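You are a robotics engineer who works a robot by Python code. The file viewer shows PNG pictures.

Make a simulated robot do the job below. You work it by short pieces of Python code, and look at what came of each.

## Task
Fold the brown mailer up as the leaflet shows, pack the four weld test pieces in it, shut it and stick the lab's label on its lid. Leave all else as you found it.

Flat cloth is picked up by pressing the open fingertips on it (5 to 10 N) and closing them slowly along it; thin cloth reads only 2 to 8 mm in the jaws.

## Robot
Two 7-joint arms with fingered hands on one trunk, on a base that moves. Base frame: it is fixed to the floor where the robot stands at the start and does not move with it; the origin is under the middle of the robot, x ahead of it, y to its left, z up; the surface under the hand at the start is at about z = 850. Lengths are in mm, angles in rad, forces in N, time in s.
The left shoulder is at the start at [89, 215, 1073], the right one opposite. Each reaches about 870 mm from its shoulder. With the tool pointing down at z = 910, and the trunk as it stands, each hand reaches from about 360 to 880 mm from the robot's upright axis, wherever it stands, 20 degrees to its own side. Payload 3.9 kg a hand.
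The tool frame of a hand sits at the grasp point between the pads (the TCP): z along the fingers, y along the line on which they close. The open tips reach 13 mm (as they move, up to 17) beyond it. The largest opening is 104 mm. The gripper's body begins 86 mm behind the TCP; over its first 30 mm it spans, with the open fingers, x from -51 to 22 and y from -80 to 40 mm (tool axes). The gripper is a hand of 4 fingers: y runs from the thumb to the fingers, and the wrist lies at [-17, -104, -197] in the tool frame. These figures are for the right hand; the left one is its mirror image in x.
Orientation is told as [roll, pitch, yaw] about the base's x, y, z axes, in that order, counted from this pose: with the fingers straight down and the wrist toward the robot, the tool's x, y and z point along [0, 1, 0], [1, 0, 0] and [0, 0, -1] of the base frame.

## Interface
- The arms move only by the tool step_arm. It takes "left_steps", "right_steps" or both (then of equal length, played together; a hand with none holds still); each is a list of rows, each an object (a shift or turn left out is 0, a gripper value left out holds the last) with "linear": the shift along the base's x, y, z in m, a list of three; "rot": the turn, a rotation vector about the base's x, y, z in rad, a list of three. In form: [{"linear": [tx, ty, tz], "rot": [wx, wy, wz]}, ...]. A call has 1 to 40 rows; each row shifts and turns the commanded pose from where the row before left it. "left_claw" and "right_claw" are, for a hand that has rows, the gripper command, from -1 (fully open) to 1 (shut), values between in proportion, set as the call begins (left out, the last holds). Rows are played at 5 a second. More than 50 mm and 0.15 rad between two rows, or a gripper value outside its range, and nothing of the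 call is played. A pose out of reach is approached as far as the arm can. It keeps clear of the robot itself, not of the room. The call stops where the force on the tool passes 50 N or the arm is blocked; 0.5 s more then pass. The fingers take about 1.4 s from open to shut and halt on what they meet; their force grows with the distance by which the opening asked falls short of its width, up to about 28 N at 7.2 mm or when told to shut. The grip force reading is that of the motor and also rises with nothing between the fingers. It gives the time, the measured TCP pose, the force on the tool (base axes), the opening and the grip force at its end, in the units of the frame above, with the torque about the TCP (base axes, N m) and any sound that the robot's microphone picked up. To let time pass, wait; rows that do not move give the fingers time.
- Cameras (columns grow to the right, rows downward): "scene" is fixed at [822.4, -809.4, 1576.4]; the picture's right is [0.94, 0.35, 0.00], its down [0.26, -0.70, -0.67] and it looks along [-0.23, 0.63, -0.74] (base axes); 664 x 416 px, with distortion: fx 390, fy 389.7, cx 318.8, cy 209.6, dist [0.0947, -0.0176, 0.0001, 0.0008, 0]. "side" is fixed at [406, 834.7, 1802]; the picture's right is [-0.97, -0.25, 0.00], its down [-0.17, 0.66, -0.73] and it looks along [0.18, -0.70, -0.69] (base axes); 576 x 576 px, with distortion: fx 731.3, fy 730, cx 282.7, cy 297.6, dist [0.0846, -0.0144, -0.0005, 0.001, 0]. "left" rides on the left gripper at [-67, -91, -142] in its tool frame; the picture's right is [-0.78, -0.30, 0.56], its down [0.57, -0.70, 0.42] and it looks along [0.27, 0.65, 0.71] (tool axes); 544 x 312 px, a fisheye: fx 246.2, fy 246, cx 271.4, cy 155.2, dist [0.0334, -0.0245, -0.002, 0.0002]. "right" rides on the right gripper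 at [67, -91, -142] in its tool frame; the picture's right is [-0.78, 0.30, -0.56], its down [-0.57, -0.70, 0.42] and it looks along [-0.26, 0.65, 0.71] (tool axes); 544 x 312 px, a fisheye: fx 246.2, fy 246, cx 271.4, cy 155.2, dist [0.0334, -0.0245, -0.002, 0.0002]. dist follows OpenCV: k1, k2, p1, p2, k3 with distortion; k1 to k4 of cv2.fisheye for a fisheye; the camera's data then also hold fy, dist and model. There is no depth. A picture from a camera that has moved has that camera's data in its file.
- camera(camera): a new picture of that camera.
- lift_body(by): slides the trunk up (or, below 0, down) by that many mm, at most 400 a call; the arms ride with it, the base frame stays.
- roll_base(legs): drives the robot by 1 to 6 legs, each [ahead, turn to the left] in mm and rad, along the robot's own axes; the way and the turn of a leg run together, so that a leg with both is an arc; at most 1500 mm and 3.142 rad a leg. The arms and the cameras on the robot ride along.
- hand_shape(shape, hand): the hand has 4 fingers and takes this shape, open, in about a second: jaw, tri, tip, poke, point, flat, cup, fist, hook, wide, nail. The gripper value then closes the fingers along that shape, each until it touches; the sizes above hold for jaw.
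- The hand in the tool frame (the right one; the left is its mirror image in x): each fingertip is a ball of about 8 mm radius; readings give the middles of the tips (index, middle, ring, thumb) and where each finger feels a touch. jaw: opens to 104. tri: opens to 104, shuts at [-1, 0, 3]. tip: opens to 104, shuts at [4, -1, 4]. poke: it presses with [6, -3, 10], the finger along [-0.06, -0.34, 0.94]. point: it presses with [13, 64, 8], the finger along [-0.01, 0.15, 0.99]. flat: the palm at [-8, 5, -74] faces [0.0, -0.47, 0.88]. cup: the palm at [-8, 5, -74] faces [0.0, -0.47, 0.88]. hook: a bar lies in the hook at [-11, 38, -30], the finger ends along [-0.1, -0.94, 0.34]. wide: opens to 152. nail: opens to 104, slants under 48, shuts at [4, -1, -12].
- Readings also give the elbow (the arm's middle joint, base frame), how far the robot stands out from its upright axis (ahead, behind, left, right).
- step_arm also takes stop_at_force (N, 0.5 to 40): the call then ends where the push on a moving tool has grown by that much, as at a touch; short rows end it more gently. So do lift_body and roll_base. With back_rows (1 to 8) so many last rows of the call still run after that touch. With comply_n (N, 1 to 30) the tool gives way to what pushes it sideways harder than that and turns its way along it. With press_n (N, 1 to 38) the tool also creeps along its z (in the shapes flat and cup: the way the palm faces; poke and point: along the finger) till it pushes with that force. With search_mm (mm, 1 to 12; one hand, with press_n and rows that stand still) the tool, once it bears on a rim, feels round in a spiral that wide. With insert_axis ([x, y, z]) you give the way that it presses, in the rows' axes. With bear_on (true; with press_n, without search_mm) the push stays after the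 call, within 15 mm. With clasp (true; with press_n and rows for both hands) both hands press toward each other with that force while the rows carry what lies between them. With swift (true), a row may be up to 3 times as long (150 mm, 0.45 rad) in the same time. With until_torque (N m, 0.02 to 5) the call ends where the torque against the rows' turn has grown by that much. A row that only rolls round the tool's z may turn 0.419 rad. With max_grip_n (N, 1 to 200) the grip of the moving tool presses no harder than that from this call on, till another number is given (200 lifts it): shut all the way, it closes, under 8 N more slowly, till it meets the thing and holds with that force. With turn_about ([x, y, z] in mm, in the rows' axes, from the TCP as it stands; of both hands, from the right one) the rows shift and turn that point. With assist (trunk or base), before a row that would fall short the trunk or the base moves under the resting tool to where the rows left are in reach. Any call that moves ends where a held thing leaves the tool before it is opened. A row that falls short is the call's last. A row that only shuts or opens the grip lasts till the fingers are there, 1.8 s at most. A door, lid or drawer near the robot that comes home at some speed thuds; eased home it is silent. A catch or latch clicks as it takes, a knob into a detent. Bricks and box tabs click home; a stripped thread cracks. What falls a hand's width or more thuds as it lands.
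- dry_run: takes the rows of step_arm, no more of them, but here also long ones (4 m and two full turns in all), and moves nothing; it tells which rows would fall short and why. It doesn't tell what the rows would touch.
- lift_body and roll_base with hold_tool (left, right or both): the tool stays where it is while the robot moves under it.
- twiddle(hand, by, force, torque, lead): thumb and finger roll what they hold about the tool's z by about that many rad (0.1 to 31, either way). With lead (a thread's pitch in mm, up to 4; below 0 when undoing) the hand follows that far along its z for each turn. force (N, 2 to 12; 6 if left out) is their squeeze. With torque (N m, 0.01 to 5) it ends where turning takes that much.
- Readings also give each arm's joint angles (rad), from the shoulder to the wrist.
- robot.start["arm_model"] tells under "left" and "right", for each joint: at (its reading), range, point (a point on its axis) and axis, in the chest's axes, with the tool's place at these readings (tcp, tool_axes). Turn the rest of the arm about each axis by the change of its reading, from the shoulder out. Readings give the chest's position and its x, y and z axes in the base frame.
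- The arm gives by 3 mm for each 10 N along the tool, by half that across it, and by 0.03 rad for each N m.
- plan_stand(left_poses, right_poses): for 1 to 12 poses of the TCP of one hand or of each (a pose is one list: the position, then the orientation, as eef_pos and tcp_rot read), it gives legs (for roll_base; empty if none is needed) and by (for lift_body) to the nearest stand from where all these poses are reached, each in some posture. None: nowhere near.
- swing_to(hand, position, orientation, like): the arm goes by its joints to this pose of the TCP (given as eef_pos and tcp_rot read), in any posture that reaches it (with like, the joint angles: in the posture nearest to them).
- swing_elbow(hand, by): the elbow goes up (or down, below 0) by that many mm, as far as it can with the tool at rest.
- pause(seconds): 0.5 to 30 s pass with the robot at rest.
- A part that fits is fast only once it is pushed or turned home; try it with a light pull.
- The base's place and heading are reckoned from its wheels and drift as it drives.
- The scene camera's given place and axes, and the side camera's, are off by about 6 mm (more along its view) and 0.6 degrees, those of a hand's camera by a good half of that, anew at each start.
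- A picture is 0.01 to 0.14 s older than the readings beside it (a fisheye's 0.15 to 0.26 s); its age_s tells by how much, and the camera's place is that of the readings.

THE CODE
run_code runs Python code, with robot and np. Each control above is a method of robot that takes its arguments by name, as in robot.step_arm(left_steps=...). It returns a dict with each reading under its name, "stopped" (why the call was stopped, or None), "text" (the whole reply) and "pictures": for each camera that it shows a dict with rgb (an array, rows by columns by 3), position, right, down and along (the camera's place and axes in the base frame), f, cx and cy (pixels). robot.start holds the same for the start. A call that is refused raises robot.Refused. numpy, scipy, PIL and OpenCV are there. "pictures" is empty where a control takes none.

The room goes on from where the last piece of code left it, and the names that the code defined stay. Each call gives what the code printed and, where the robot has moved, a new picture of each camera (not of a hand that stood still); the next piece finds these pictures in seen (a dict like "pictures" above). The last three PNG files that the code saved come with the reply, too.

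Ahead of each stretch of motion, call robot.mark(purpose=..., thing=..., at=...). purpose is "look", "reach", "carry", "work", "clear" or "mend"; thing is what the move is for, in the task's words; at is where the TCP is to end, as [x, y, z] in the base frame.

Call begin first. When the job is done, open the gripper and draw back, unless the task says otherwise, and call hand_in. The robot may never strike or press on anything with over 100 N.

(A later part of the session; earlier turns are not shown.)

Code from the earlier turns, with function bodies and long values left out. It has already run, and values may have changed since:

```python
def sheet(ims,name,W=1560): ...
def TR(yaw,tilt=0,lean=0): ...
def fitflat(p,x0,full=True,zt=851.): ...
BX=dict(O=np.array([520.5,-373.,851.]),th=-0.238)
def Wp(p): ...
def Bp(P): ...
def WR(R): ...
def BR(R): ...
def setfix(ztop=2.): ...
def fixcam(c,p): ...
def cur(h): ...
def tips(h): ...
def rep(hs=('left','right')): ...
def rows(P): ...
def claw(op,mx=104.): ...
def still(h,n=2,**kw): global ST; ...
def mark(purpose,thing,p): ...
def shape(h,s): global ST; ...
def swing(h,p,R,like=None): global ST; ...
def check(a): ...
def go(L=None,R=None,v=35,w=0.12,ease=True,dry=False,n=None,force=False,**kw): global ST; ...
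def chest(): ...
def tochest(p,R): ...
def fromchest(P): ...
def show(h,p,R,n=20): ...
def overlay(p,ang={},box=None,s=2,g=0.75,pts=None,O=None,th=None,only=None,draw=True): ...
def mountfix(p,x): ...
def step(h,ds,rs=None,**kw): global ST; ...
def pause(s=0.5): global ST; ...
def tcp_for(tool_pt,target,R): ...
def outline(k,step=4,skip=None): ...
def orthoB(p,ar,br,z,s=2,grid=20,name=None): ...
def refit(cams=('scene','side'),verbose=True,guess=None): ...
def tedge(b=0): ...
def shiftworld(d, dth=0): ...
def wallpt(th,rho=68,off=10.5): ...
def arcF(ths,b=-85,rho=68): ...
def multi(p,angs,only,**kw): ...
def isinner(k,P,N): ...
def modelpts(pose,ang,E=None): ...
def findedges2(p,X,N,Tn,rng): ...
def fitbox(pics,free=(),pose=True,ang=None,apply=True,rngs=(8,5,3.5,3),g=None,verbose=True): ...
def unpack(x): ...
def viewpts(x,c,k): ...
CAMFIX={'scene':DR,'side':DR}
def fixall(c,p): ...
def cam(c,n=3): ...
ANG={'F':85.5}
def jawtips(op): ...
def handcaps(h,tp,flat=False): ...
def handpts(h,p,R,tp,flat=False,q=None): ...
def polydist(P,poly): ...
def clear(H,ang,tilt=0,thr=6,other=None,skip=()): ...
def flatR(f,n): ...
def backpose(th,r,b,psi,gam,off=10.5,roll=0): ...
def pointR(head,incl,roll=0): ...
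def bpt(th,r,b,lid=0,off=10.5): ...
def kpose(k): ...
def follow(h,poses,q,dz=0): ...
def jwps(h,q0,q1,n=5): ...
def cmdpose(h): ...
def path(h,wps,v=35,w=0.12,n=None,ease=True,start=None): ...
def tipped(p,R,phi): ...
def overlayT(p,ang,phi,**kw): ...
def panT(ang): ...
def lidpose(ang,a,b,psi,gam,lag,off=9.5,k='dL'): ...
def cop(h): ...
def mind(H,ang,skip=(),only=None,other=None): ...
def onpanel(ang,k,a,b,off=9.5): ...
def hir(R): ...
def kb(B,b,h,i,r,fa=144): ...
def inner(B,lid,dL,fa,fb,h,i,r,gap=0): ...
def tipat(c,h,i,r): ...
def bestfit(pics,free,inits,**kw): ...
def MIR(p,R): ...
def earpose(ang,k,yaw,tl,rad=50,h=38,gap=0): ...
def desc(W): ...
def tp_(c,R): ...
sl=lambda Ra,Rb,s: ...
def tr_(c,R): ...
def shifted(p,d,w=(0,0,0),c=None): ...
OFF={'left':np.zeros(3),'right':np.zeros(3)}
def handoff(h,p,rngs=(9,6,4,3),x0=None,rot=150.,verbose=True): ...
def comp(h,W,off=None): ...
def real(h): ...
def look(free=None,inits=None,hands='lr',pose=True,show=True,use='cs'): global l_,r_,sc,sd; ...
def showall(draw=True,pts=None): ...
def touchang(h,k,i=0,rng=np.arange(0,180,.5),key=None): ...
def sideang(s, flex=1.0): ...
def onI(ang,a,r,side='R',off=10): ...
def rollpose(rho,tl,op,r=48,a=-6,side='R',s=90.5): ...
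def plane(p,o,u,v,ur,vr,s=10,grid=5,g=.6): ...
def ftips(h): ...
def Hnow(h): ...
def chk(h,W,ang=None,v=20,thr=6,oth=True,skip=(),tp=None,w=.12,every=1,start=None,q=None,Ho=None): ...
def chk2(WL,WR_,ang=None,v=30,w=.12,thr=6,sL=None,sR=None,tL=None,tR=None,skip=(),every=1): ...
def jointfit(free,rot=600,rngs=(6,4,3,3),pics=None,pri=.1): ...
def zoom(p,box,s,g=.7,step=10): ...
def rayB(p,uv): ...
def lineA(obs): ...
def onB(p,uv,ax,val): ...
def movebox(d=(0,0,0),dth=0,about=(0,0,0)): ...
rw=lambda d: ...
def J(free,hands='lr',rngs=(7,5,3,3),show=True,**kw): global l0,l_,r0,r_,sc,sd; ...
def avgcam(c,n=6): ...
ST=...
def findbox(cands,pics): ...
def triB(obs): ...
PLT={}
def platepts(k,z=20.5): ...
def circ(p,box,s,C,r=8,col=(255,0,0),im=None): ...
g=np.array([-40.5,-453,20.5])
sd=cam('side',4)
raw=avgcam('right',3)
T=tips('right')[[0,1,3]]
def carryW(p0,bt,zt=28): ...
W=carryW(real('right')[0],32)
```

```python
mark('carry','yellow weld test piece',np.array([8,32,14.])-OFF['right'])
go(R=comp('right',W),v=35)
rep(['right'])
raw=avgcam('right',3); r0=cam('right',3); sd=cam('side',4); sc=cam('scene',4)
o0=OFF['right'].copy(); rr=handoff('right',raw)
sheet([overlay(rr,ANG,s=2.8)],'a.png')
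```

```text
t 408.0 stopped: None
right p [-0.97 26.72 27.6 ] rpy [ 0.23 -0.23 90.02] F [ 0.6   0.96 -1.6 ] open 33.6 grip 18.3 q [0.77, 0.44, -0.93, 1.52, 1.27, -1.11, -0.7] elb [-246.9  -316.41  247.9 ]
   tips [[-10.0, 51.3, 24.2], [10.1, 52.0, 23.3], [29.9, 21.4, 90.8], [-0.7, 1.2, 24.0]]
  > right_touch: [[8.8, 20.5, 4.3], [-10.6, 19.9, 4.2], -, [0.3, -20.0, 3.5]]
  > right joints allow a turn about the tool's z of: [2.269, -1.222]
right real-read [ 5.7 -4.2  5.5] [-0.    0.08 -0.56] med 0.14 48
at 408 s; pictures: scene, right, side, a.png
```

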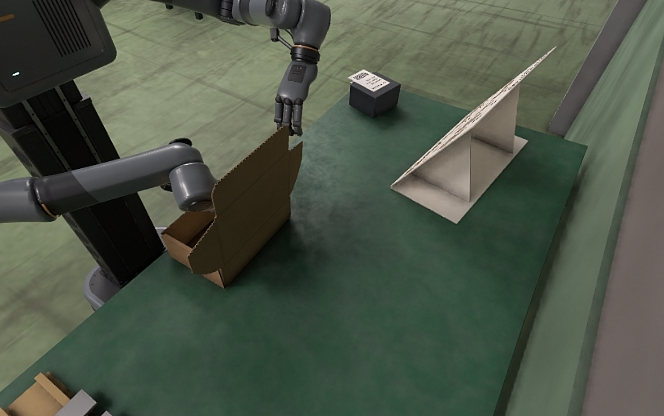

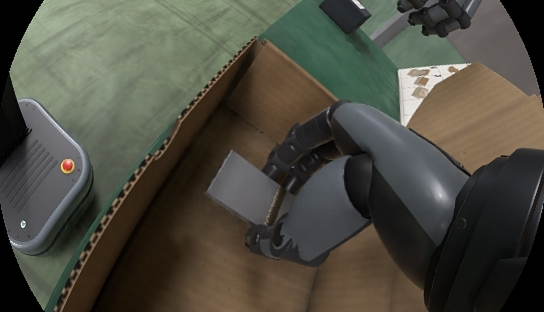

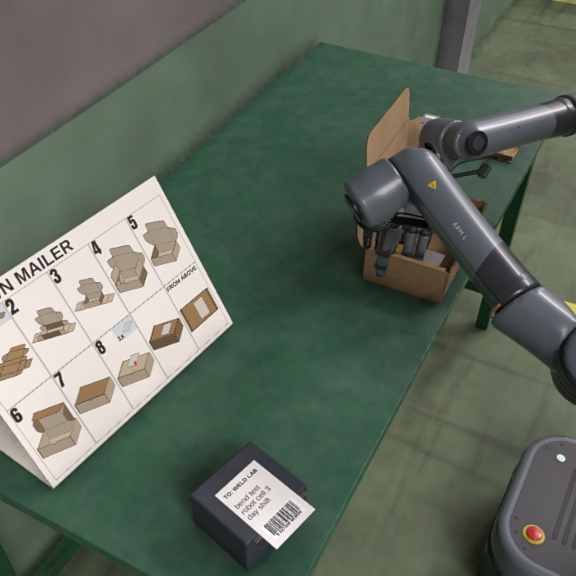

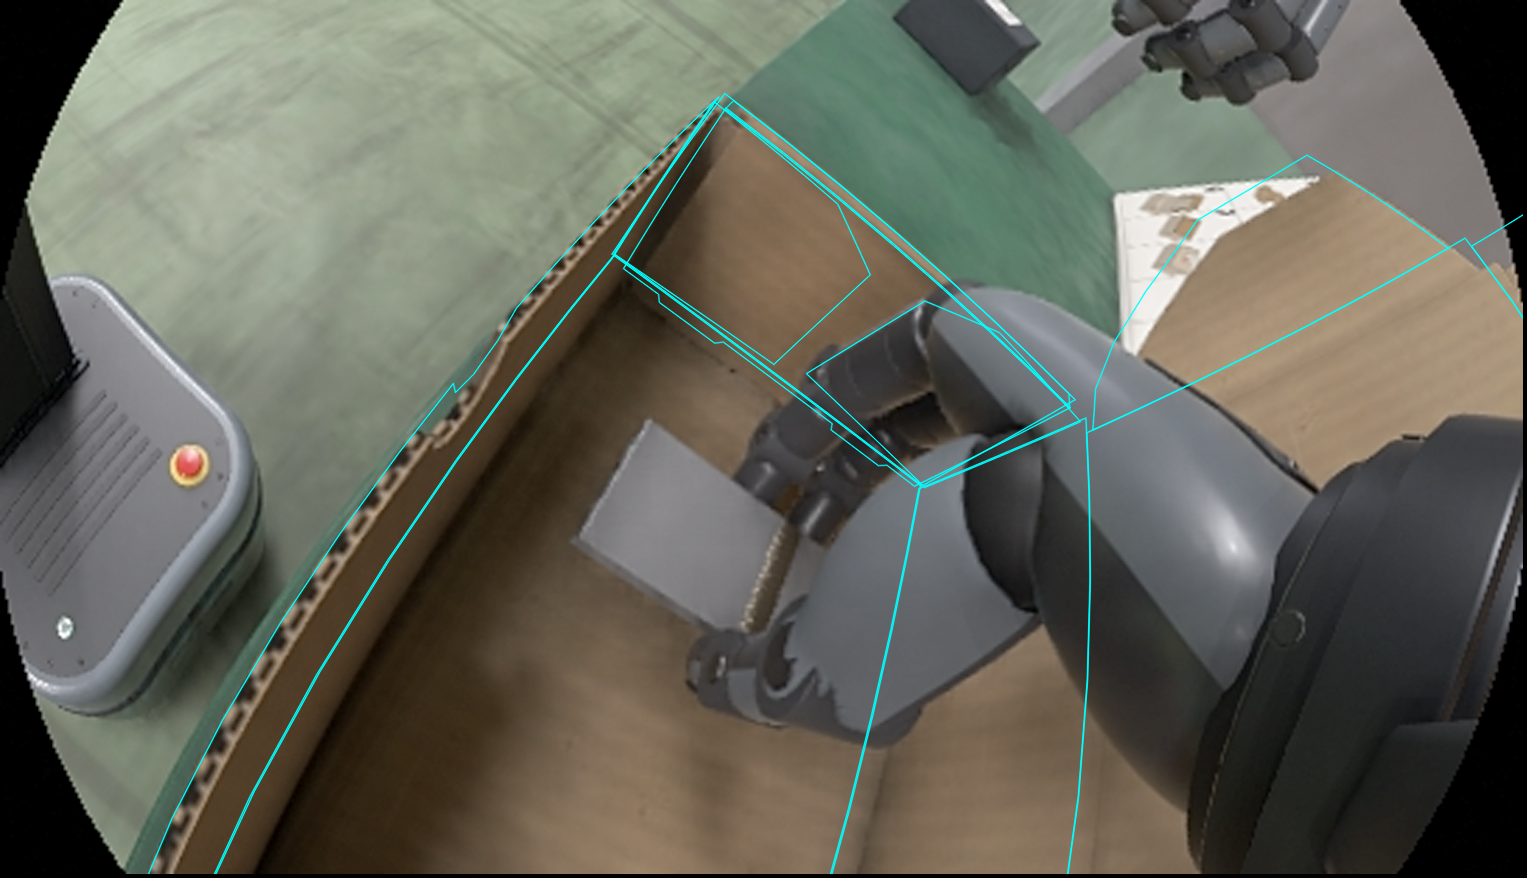

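```python
best=[]
for x0 in ([8,6,0],[4,12,0],[8,14,-2],[2,6,-2],[0,12,0],[6,10,-4]):
    rr=handoff('right',raw,x0=np.array(x0,float),rngs=(6,4,3,3))
rr=handoff('right',raw,x0=np.array([4,12,0.]),rngs=(6,4,3,3))
T=tips('right')[[0,1,3]]
sheet([overlay(rr,ANG,s=2.8)],'a.png')
sheet([circ(sd,(380,210,470,290),8,T),overlay(sd,ANG,box=(340,80,500,310),s=4)],'b.png')
```

```text
right real-read [5.3 1.8 2.5] [-0.    0.07 -0.57] med 0.13 47
right real-read [ 4.4 12.3 -2.8] [-0.01  0.06 -0.54] med 0.09 41
right real-read [ 3.7 22.8 -8.1] [-0.01 -2.36 -5.2 ] med 0.23 33
right real-read [ 4.  10.8 -5.7] [-0.07 -0.05 -0.52] med 0.19 48
right real-read [-0.2  1.9  2.6] [-0.    0.12 -0.06] med 0.08 19
right real-read [ 4.  10.5 -5.5] [-0.07 -0.05 -0.53] med 0.21 50
right real-read [ 4.4 12.3 -2.8] [-0.01  0.06 -0.54] med 0.09 41
at 408 s; pictures: a.png, b.png
```

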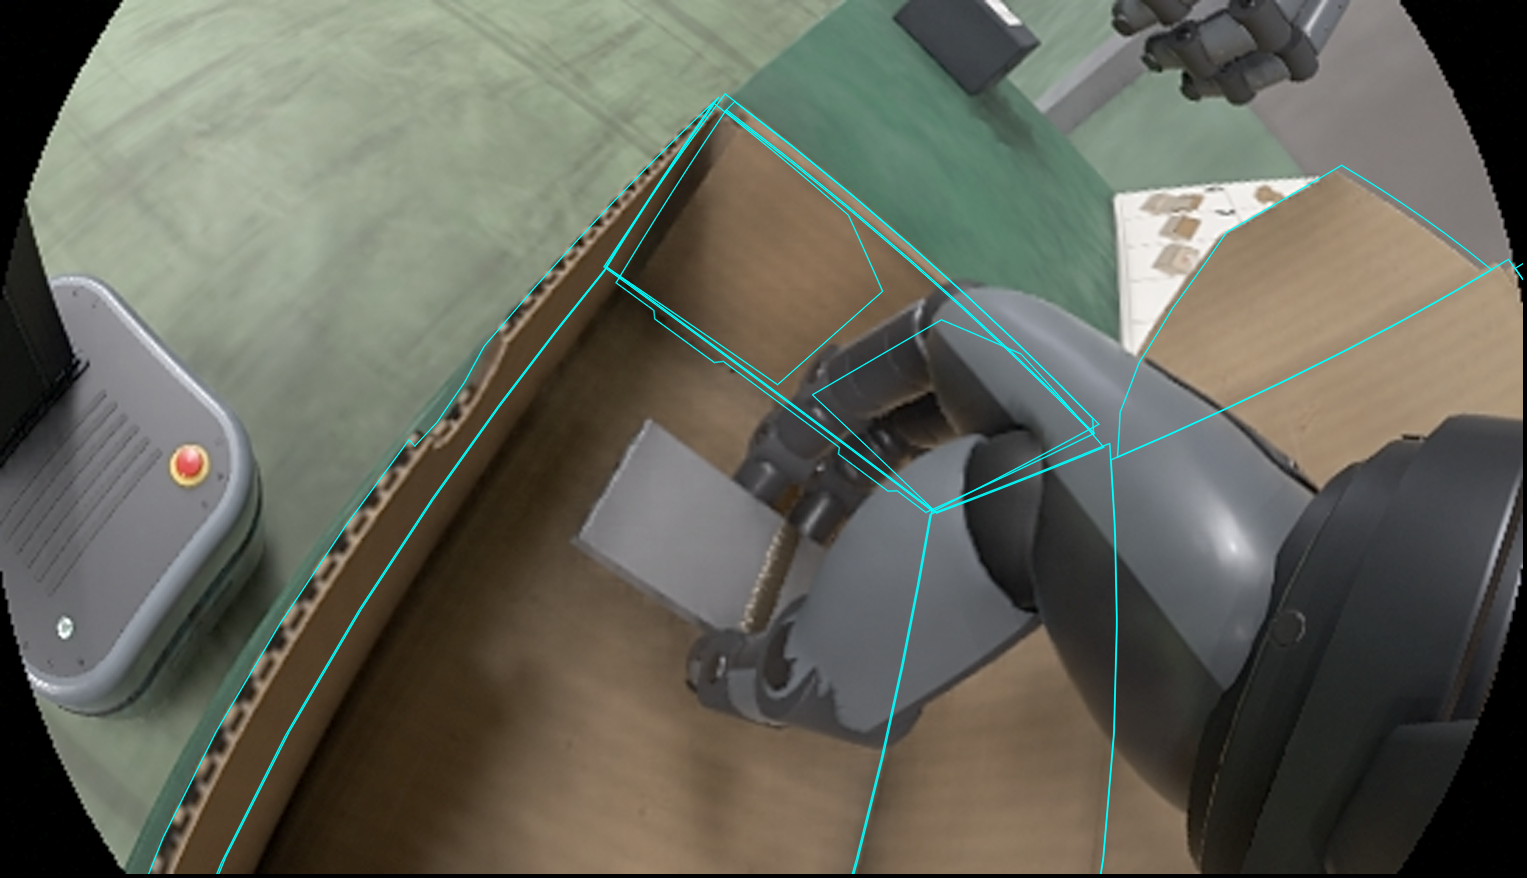

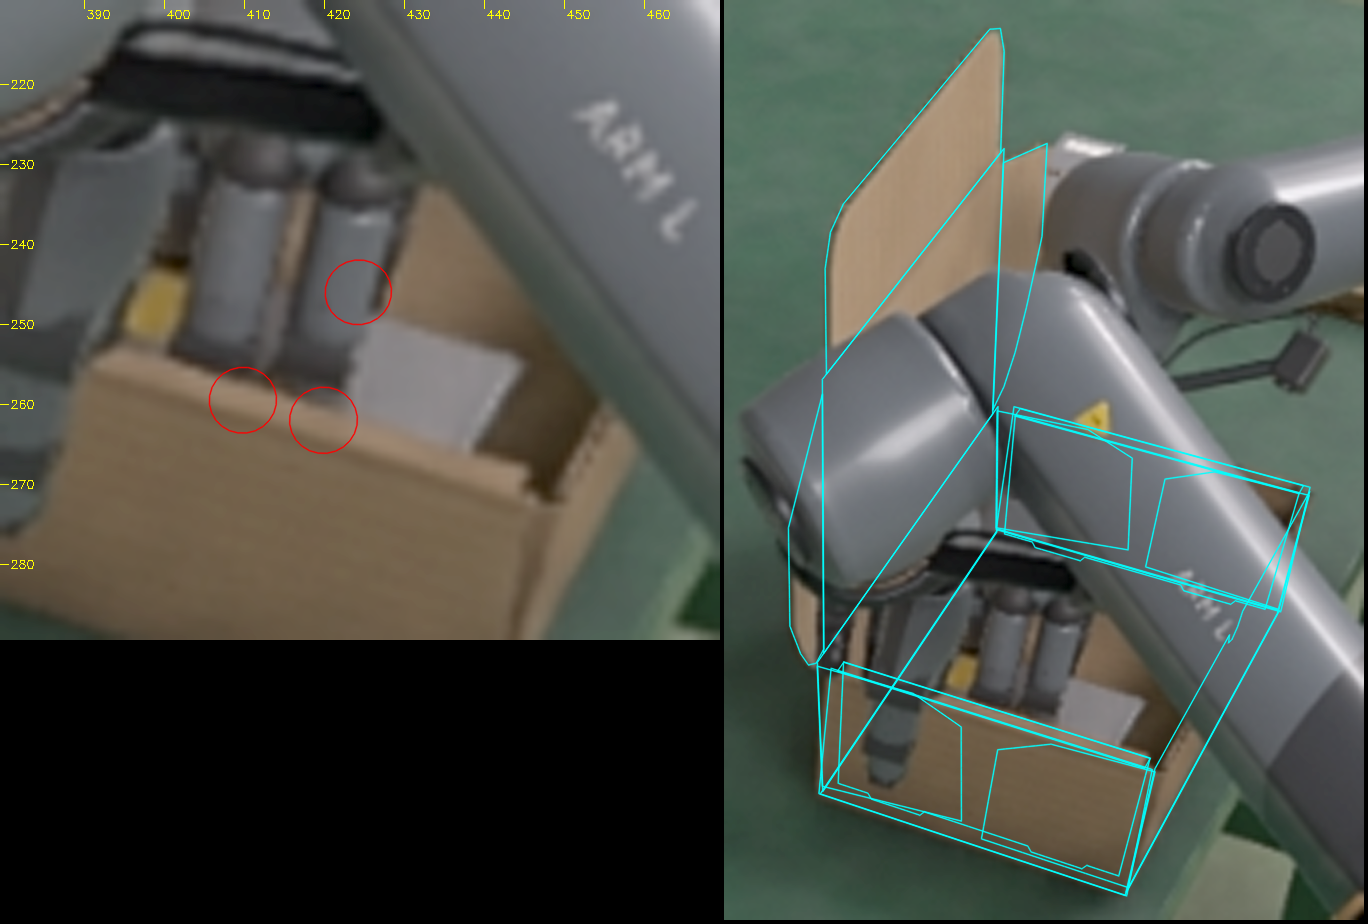

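```python
OFB=np.array([4.5,11,-2.]); OFF['right']=OFB.copy()
g=np.array([7,35,11.])-OFB
go(R=[(g,TR(90))],v=4,stop_at_force=2.5)
rep(['right'])
```

```text
t 409.8 stopped: stopped in row 6 (right hand): the force on the tool changed by as much as was asked; the commanded pose now lies on the row's line, as far along as the tool got
right p [ 2.88 24.2  15.  ] rpy [-0.46  0.   89.79] F [ 0.27  0.16 -1.7 ] open 33.8 grip 18.0 q [0.77, 0.43, -0.94, 1.49, 1.26, -1.09, -0.72] elb [-247.59 -310.21  244.4 ]
   tips [[-6.0, 48.8, 11.4], [14.1, 49.5, 10.7], [33.0, 19.0, 78.5], [3.1, -1.3, 11.5]]
  > right_touch: [[9.2, 20.0, 4.6], [-10.9, 20.0, 4.7], -, [-0.4, -20.2, 2.9]]
  > right joints allow a turn about the tool's z of: [2.094, -1.222]
  > stopped in row 6 (right hand): the force on the tool changed by as much as was asked; the commanded pose now lies on the row's line, as far along as the tool got
at 410 s; pictures: scene, right, side
```

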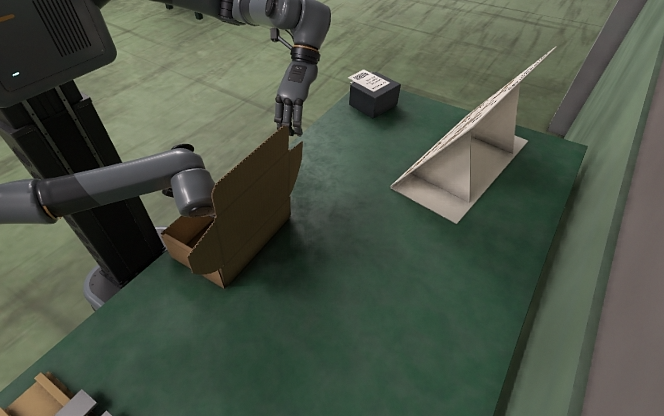

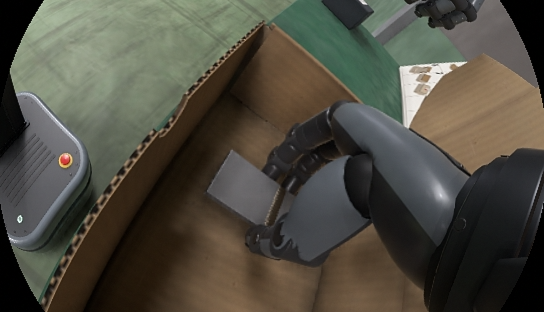

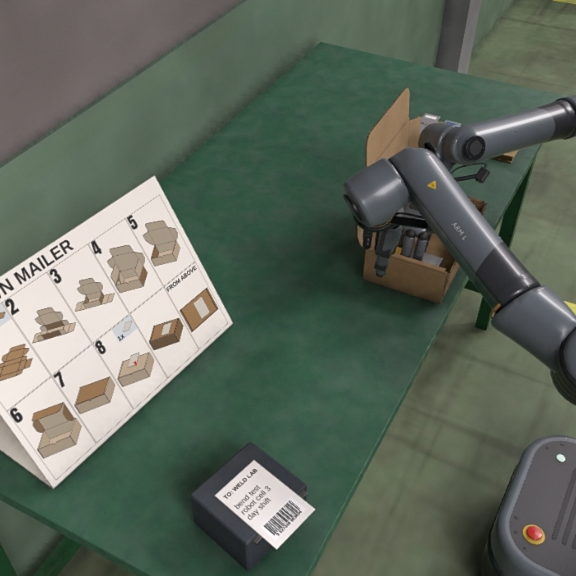

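```python
OFR=np.array([7.5,6.5,0])
def backW(p0,g):
    # read coordinates
    return [(p0+[0,0,70],TR(90)),(np.array([-1.,min(-75,p0[1]-45),122]),TR(90)),(np.array([-14.,-235,128]),TR(60)),(np.array([g[0]*.75-10,g[1]+60,105]),TR(16)),(np.array([g[0],g[1],62]),TR(0)),(np.array([g[0],g[1],45]),TR(0))]
g=np.array([34.5,-453,20.3]); p0=cur('right')[0]
W=backW(p0,g)
q=chk('right',[(p+OFB*.8,R) for p,R in W],v=38,thr=15,every=2)
mark('clear','yellow weld test piece',p0+[0,0,70])
still('right',1,right_claw=claw(47))
rep(['right'])
```

```text
0 [ 7. 35. 13.] e 0.0 [ 0.78  0.4  -0.95  1.45  1.26 -1.08 -0.73] {'middle/table': -0.3, 'index/table': 0.4, 'thumb/table': 0.0, 'middle/base': -2.3, 'index/base': -1.6, 'thumb/base': -2.0}
2 [ 7. 35. 51.] e 0.0 [ 0.81  0.43 -0.91  1.53  1.28 -1.14 -0.66] {}
4 [ 6. 21. 97.] e 0.0 [ 0.84  0.5  -0.86  1.63  1.32 -1.22 -0.61] {}
6 [  3. -53. 119.] e 0.0 [ 0.77  0.67 -0.75  1.75  1.43 -1.28 -0.68] {}
8 [  -2. -119.  124.] e 0.0 [ 0.64  0.83 -0.65  1.88  1.42 -1.25 -0.59] {}
10 [  -8. -186.  126.] e 0.0 [ 0.48  0.98 -0.53  1.98  1.4  -1.18 -0.48] {}
12 [ -10. -241.  126.] e 0.0 [ 0.35  1.08 -0.42  2.02  1.36 -1.11 -0.36] {}
14 [  -5. -287.  123.] e 0.0 [ 0.25  1.13 -0.35  2.02  1.29 -1.04 -0.22] {}
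16 [   4. -327.  117.] e 0.0 [ 0.18  1.15 -0.31  1.99  1.18 -0.99 -0.05] {}
18 [  15. -368.  108.] e 0.0 [ 0.15  1.14 -0.29  1.94  1.06 -0.97  0.11] {}
20 [  30. -419.   90.] e 0.0 [ 0.14  1.1  -0.28  1.82  0.94 -0.94  0.25] {}
22 [  38. -444.   53.] e 0.0 [ 0.15  1.02 -0.32  1.71  0.8  -0.9   0.36] {}
23 [  38. -444.   43.] e 0.0 [ 0.15  1.01 -0.33  1.69  0.79 -0.88  0.36] {}
t 411.3 stopped: None
right p [ 1.32 25.19 13.9 ] rpy [-0.46 -0.11 89.79] F [-0.33  0.54  0.7 ] open 47.1 grip 0.0 q [0.76, 0.43, -0.94, 1.49, 1.26, -1.08, -0.72] elb [-248.19 -312.09  245.4 ]
   tips [[-8.0, 55.2, 9.7], [12.7, 57.0, 9.7], [30.3, 18.0, 69.9], [0.2, -8.0, 11.0]]
  > left_mean force: [-0.03, -0.06, -0.08]
  > right_mean force: [-0.02, 0.34, -0.13]
  > right_touch: [-, [-6.9, 30.5, 12.6], -, -]
  > right joints allow a turn about the tool's z of: [2.094, -1.222]
at 411 s; pictures: scene, right, side
```

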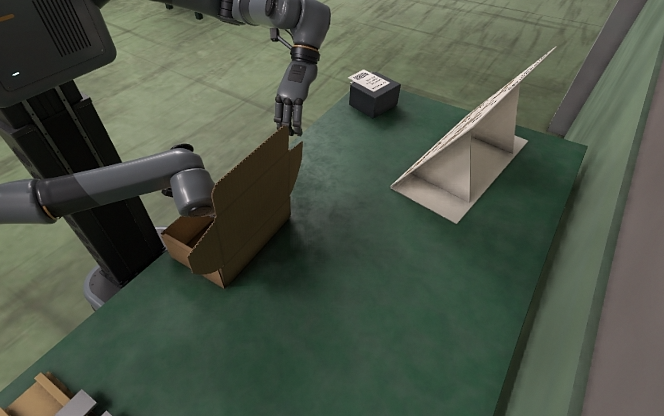

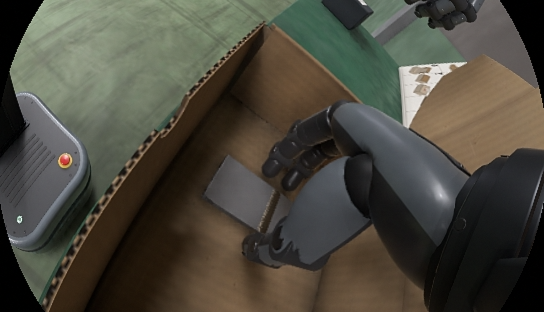

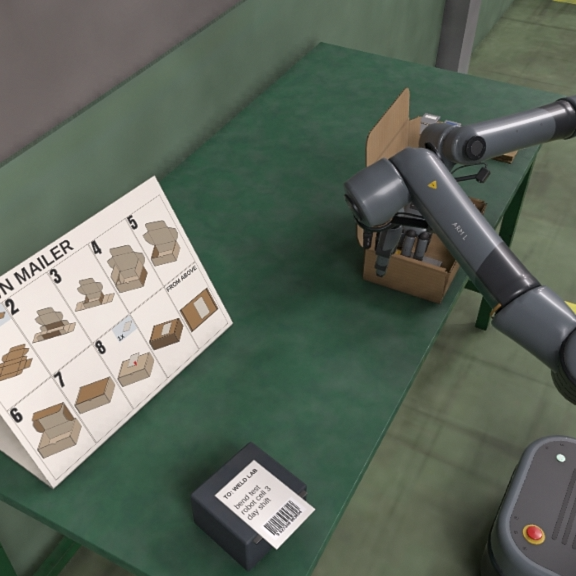

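```python
raw=avgcam('right',3); rawY=raw
W=backW(cur('right')[0],g)
mark('reach','red weld test piece',g)
go(R=W,v=38)
OFF['right']=OFR.copy()
rep(['right'])
raw=avgcam('right',3); sd=cam('side',4)
T=tips('right')[[0,1,3]]
sheet([circ(raw,(180,80,360,270),5.5,T),zoom(rawY,(180,130,300,250),4.5)],'a.png')
```

```text
t 416.4 stopped: None
right p [  34.32 -454.43   44.2 ] rpy [ 0.29  0.11 -0.16] F [-0.48  0.3   0.  ] open 47.0 grip 0.0 q [0.15, 1.05, -0.34, 1.68, 0.83, -0.86, 0.36] elb [-419.28 -476.43  278.8 ]
   tips [[64.3, -445.0, 40.0], [64.7, -465.4, 40.2], [27.3, -485.1, 98.4], [1.1, -453.3, 41.5]]
  > right joints allow a turn about the tool's z of: [2.793, -1.571]
at 416 s; pictures: scene, right, side, a.png
```

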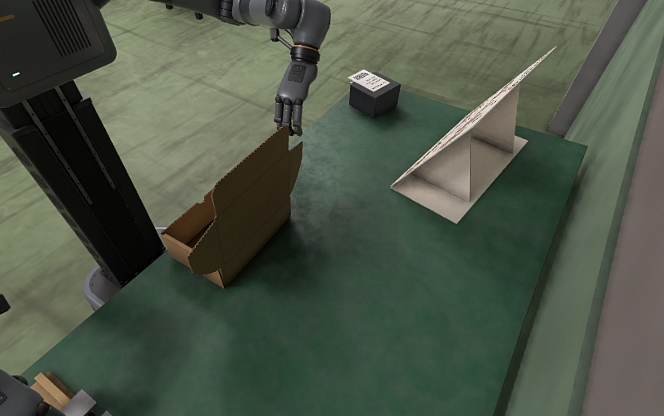

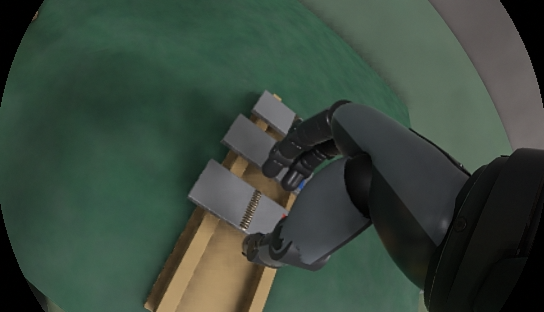

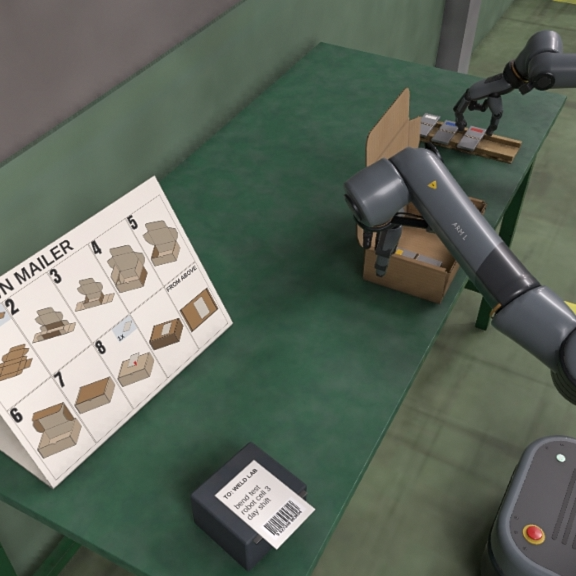

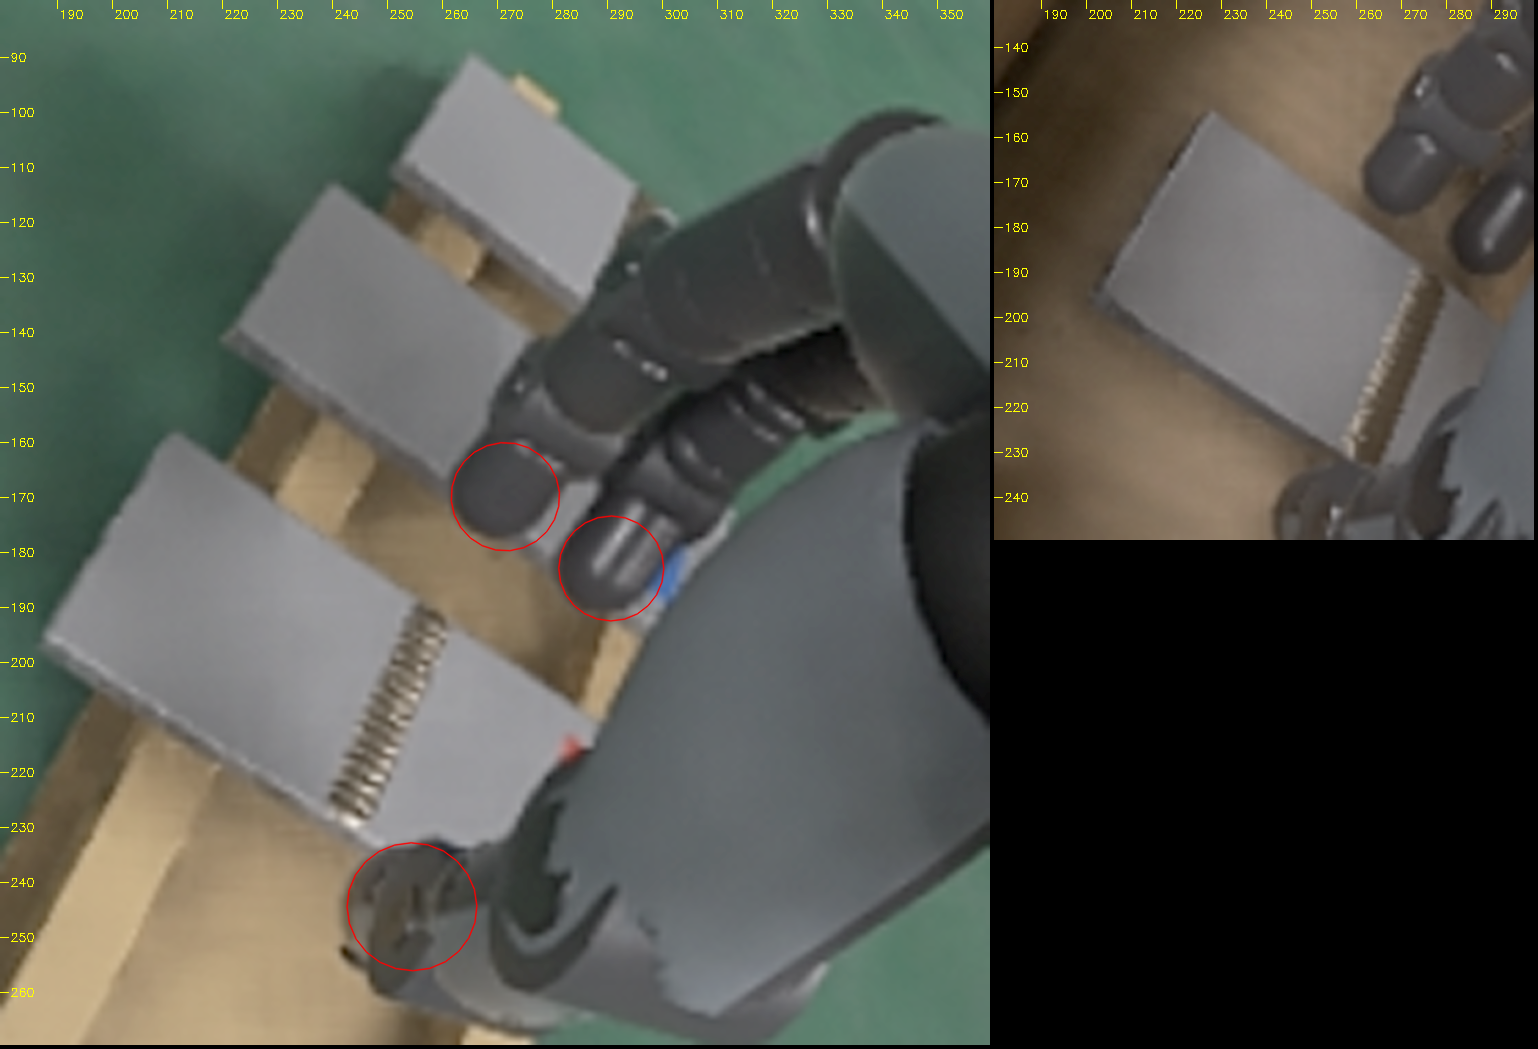

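```python
for nme,u in [('r near',(188.5,194.5)),('r far',(211.5,158)),('r near2',(245,231.5)),('r far2',(287,209.5)),('bead',(243,227)),('bead',(257,191)),('b near',(221,139.7)),('b far',(240,112.7)),('b near2',(260,166)),('b far2',(277,140)),('w near',(251.3,109)),('w far',(265.5,89.3)),('w near2',(285.5,134)),('w far2',(295,113.5))]: print(nme,onB(raw,u,2,20.5).round(1))
for u in [(241.5,176),(219.5,219),(285.5,207.5)]: print(onB(raw,u,2,14.5).round(1))
for u in [(203,194.5),(227.5,154.3),(260,232),(276,189)]: print(onB(rawY,u,2,10).round(1))
```

```text
r near [  16.2 -400.2   20.5]
r far [  53.9 -400.7   20.5]
r near2 [  14.8 -451.6   20.5]
r far2 [  53.3 -480.8   20.5]
bead [  17.3 -448.7   20.5]
bead [  52.2 -447.8   20.5]
b near [  74.9 -399.3   20.5]
b far [ 115.4 -400.3   20.5]
b near2 [  76.2 -441.2   20.5]
b far2 [ 115.9 -446.3   20.5]
w near [ 129.5 -407.8   20.5]
w far [ 170.7 -409.6   20.5]
w near2 [ 130.9 -452.4   20.5]
w far2 [ 169.5 -453.9   20.5]
[  60.1 -431.5   14.5]
[  15.4 -430.6   14.5]
[  58.1 -482.1   14.5]
[-45.    3.2  10. ]
[-43.9  41.8  10. ]
[ 3.3  2.  10. ]
[ 3.5 41.3 10. ]
at 416 s; pictures: none, as the robot has not moved
```

```python
g=np.array([35.3,-453,20.5])
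go(R=[(g,TR(0))],v=6,stop_at_force=3)
rep(['right'])
if ST['stopped'] is None:
    mark('work','red weld test piece',g)
    still('right',1,right_claw=1.0,max_grip_n=18)
    rep(['right'])
raw=avgcam('right',3); T=tips('right')[[0,1,3]]
sheet([circ(raw,(160,90,340,280),4.5,T)],'a.png')
```

```text
t 417.9 stopped: None
right p [  35.01 -452.02   24.8 ] rpy [-0.23  0.    0.07] F [ 0.04 -0.2   0.8 ] open 47.0 grip 0.0 q [0.16, 1.01, -0.37, 1.64, 0.79, -0.82, 0.35] elb [-415.17 -472.83  267.8 ]
   tips [[65.0, -442.5, 20.6], [65.4, -462.9, 20.9], [28.0, -482.2, 79.2], [1.8, -451.1, 22.0]]
  > right joints allow a turn about the tool's z of: [2.618, -1.571]
t 419.2 stopped: None
right p [  35.02 -451.61   25.7 ] rpy [-0.11  0.    0.07] F [ 0.56  0.23 -0.9 ] open 34.3 grip 18.1 q [0.15, 1.01, -0.37, 1.64, 0.79, -0.82, 0.35] elb [-416.6  -472.85  266.7 ]
   tips [[60.3, -442.4, 21.7], [60.1, -462.8, 20.9], [28.2, -481.1, 84.5], [9.3, -450.6, 22.8]]
  > left_mean force: [-0.07, -0.09, -0.19]
  > right_mean force: [0.19, 0.04, 0.11]
  > right_touch: [[9.6, 19.7, 3.6], [-11.3, 19.7, 4.3], -, [-0.2, -20.4, 2.3]]
  > right joints allow a turn about the tool's z of: [2.618, -1.571]
at 419 s; pictures: scene, right, side, a.png
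```

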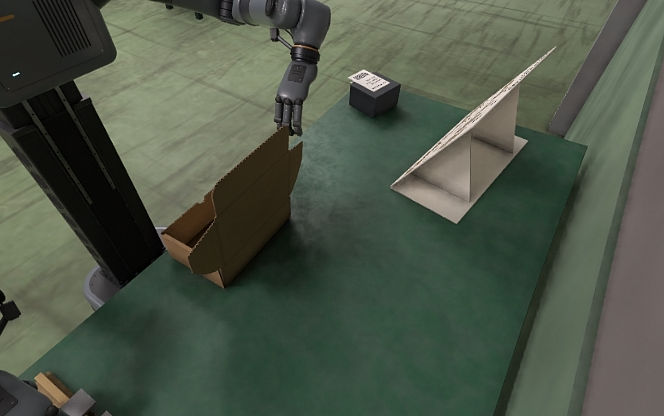

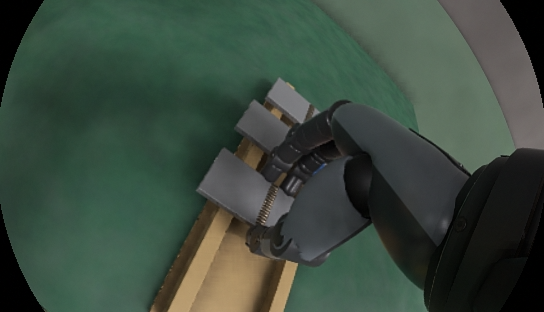

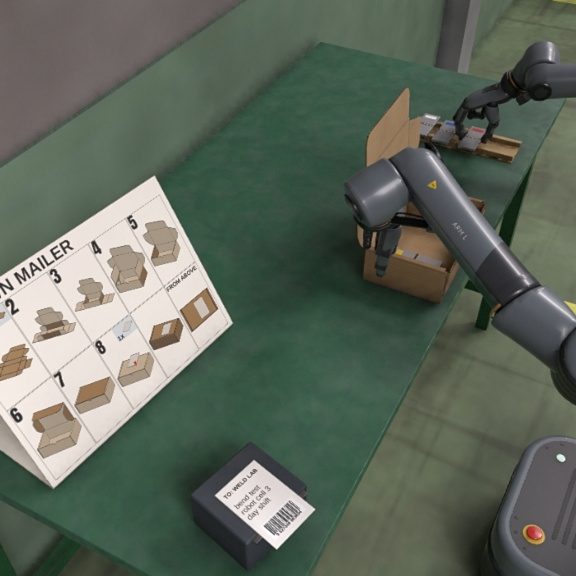

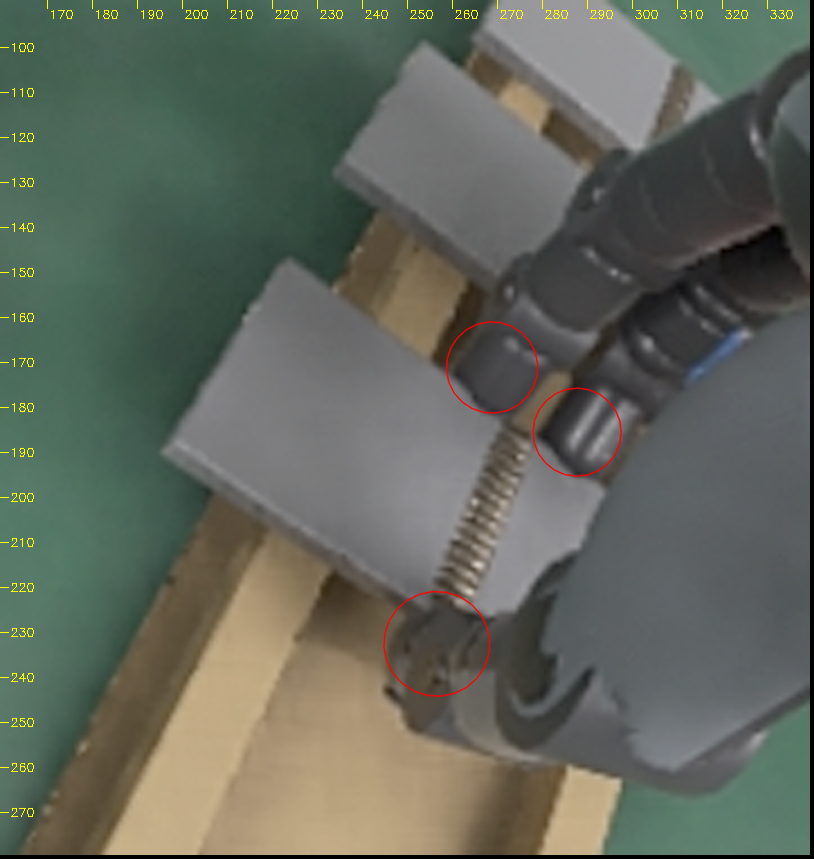

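```python
for z in (18,20.5,23):
    print(z,[onB(raw,u,2,z)[:2].round(1).tolist() for u in [(196.5,189),(223.5,146.5),(234,127),(253.5,98.5)]])
sd=cam('side',4)
sheet([circ(sd,(430,105,510,165),10,T),zoom(raw,(185,135,305,240),7)],'a.png')
print(ST['chest position'])
```

```text
18 [[15.2, -401.4], [57.0, -402.3], [79.4, -401.1], [123.3, -402.0]]
20.5 [[14.0, -401.2], [55.1, -402.0], [77.1, -400.9], [120.2, -401.7]]
23 [[12.8, -400.9], [53.1, -401.7], [74.8, -400.6], [117.2, -401.4]]
[-89.3, -217.2, 1272.8]
at 419 s; pictures: a.png
```

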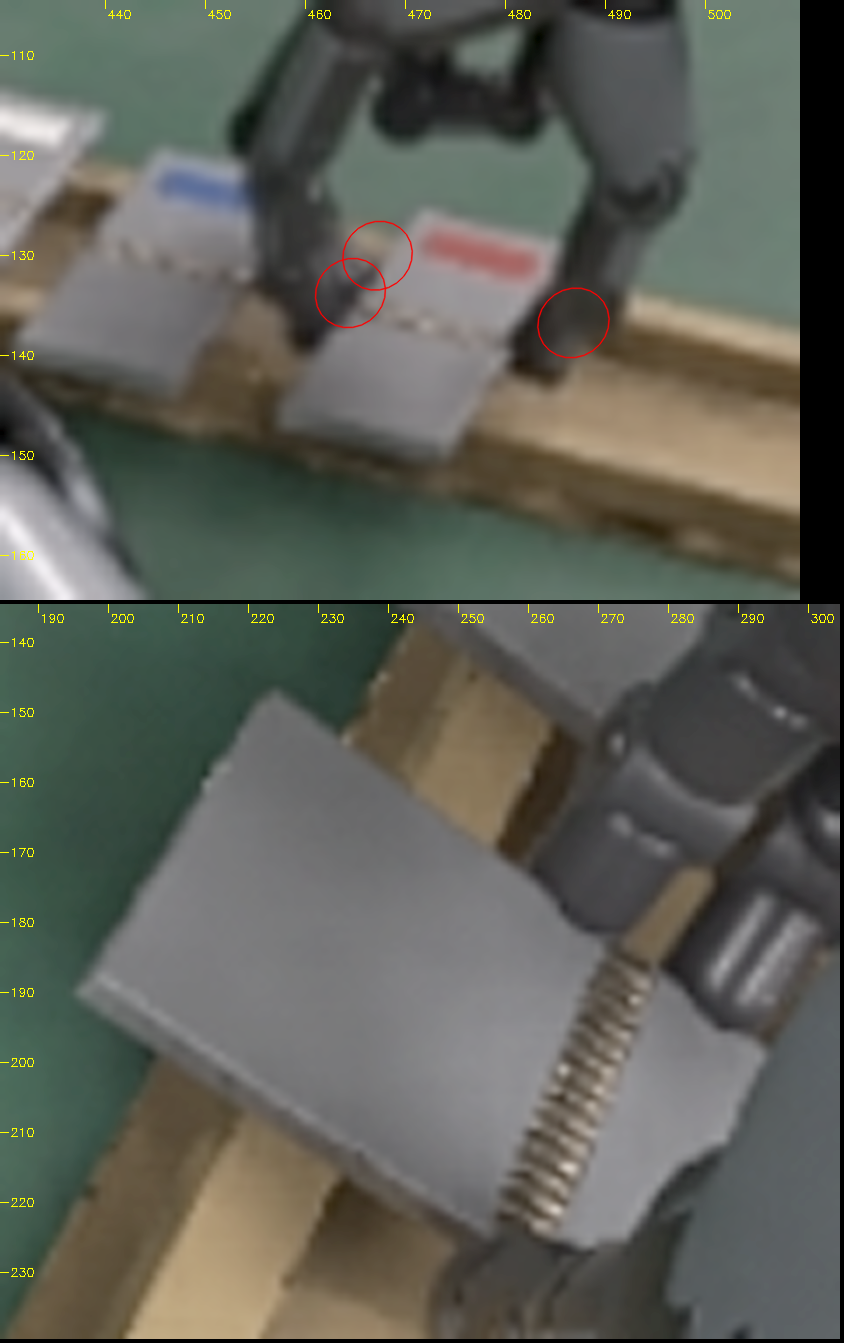

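```python
mark('carry','red weld test piece',np.array([8,24,21.]))
p0=cur('right')[0]
go(R=[(p0+[0,0,16],TR(0))],v=8)
rep(['right'])
```

```text
t 420.2 stopped: None
right p [  34.98 -454.18   39.8 ] rpy [-0.23  0.    0.07] F [-0.5  0.4 -2. ] open 33.5 grip 17.5 q [0.15, 1.04, -0.35, 1.68, 0.81, -0.85, 0.36] elb [-419.65 -475.69  275.2 ]
   tips [[60.3, -445.0, 35.8], [60.1, -465.4, 35.0], [30.4, -484.1, 105.0], [9.3, -453.2, 36.9]]
  > right_touch: [[8.9, 19.9, 4.3], [-11.6, 19.2, 4.0], -, [-1.2, -20.1, 3.2]]
  > right joints allow a turn about the tool's z of: [2.793, -1.571]
at 420 s; pictures: scene, right, side
```

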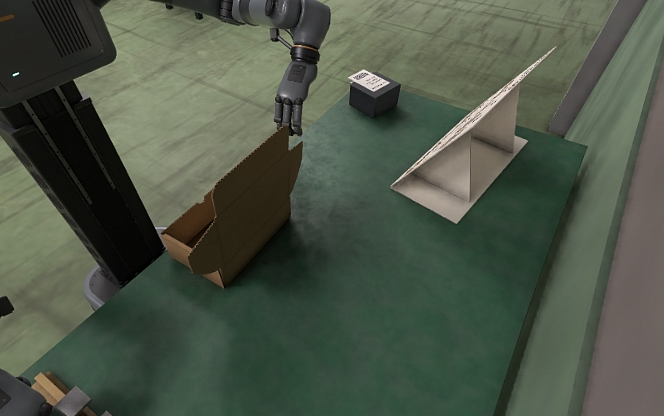

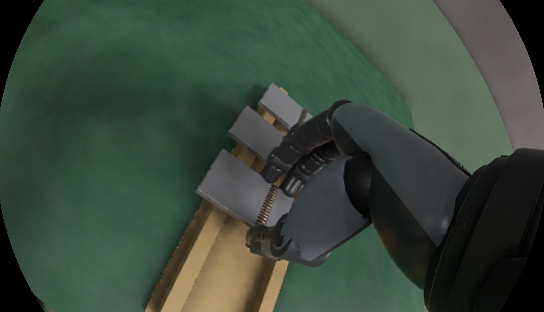

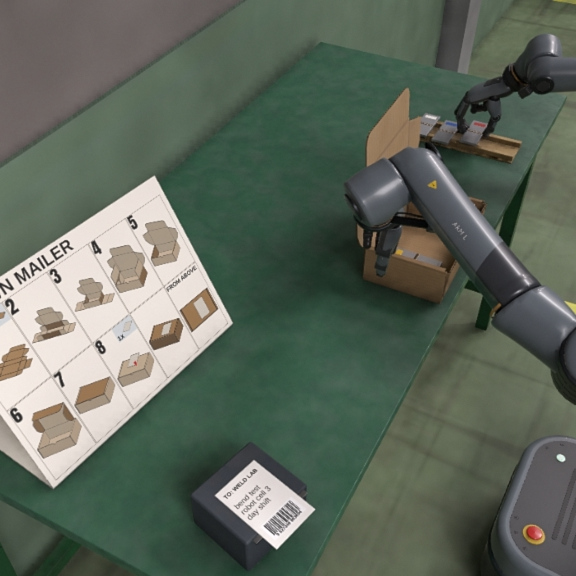

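```python
def carryR(p0,at,bt,zt,up=25):
    return [(p0+[0,0,up],TR(0)),(np.array([p0[0]*.7-14,p0[1]+60,104]),TR(20)),(np.array([-14.,-238,127]),TR(62)),(np.array([-1.,min(-80,bt-45),124]),TR(90)),(np.array([at,bt,90]),TR(90)),(np.array([at,bt,zt]),TR(90))]
W=carryR(cur('right')[0],8,23.5,33)
q=chk('right',[(p+OFB,R) for p,R in W],v=35,thr=15,every=2)
go(R=W,v=35)
OFF['right']=OFB.copy(); rep(['right'])
raw=avgcam('right',3)
sheet([zoom(raw,(170,110,330,270),6)],'a.png')
```

```text
0 [  42. -448.   40.] e 0.0 [ 0.18  1.02 -0.36  1.66  0.8  -0.86  0.36] {}
2 [  39. -442.   66.] e 0.0 [ 0.17  1.07 -0.33  1.73  0.84 -0.9   0.37] {}
4 [  23. -408.   93.] e 0.0 [ 0.14  1.14 -0.29  1.85  1.01 -0.92  0.19] {}
6 [  11. -367.  106.] e 0.0 [ 0.15  1.17 -0.3   1.93  1.14 -0.94  0.02] {}
8 [   1. -326.  116.] e 0.0 [ 0.2   1.17 -0.32  1.98  1.26 -0.99 -0.15] {}
10 [  -6. -282.  122.] e 0.0 [ 0.28  1.13 -0.37  2.01  1.35 -1.05 -0.3 ] {}
12 [  -9. -233.  125.] e 0.0 [ 0.38  1.06 -0.44  2.    1.4  -1.13 -0.43] {}
14 [  -7. -177.  125.] e 0.0 [ 0.51  0.95 -0.55  1.95  1.42 -1.2  -0.53] {}
16 [  -1. -114.  123.] e 0.0 [ 0.65  0.81 -0.65  1.86  1.43 -1.26 -0.62] {}
18 [  5. -52. 121.] e 0.0 [ 0.77  0.66 -0.74  1.74  1.42 -1.29 -0.68] {}
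20 [ 11.  19. 103.] e 0.0 [ 0.85  0.49 -0.84  1.62  1.33 -1.23 -0.62] {}
22 [12. 34. 65.] e 0.0 [ 0.83  0.43 -0.89  1.52  1.3  -1.17 -0.66] {}
24 [12. 34. 31.] e 0.0 [ 0.81  0.4  -0.92  1.45  1.28 -1.12 -0.72] {}
t 425.4 stopped: None
right p [ 9.83 24.75 33.2 ] rpy [ 0.23 -0.11 89.91] F [-0.65  0.16 -2.1 ] open 33.2 grip 18.3 q [0.8, 0.43, -0.92, 1.48, 1.3, -1.12, -0.71] elb [-241.07 -311.81  251.9 ]
   tips [[0.7, 50.1, 29.3], [21.1, 49.8, 28.4], [41.1, 20.2, 98.4], [8.8, -0.9, 30.3]]
  > right_touch: [[9.2, 19.6, 4.3], [-10.7, 20.4, 3.9], -, [0.4, -20.3, 2.7]]
  > right joints allow a turn about the tool's z of: [2.269, -1.047]
at 425 s; pictures: scene, right, side, a.png
```

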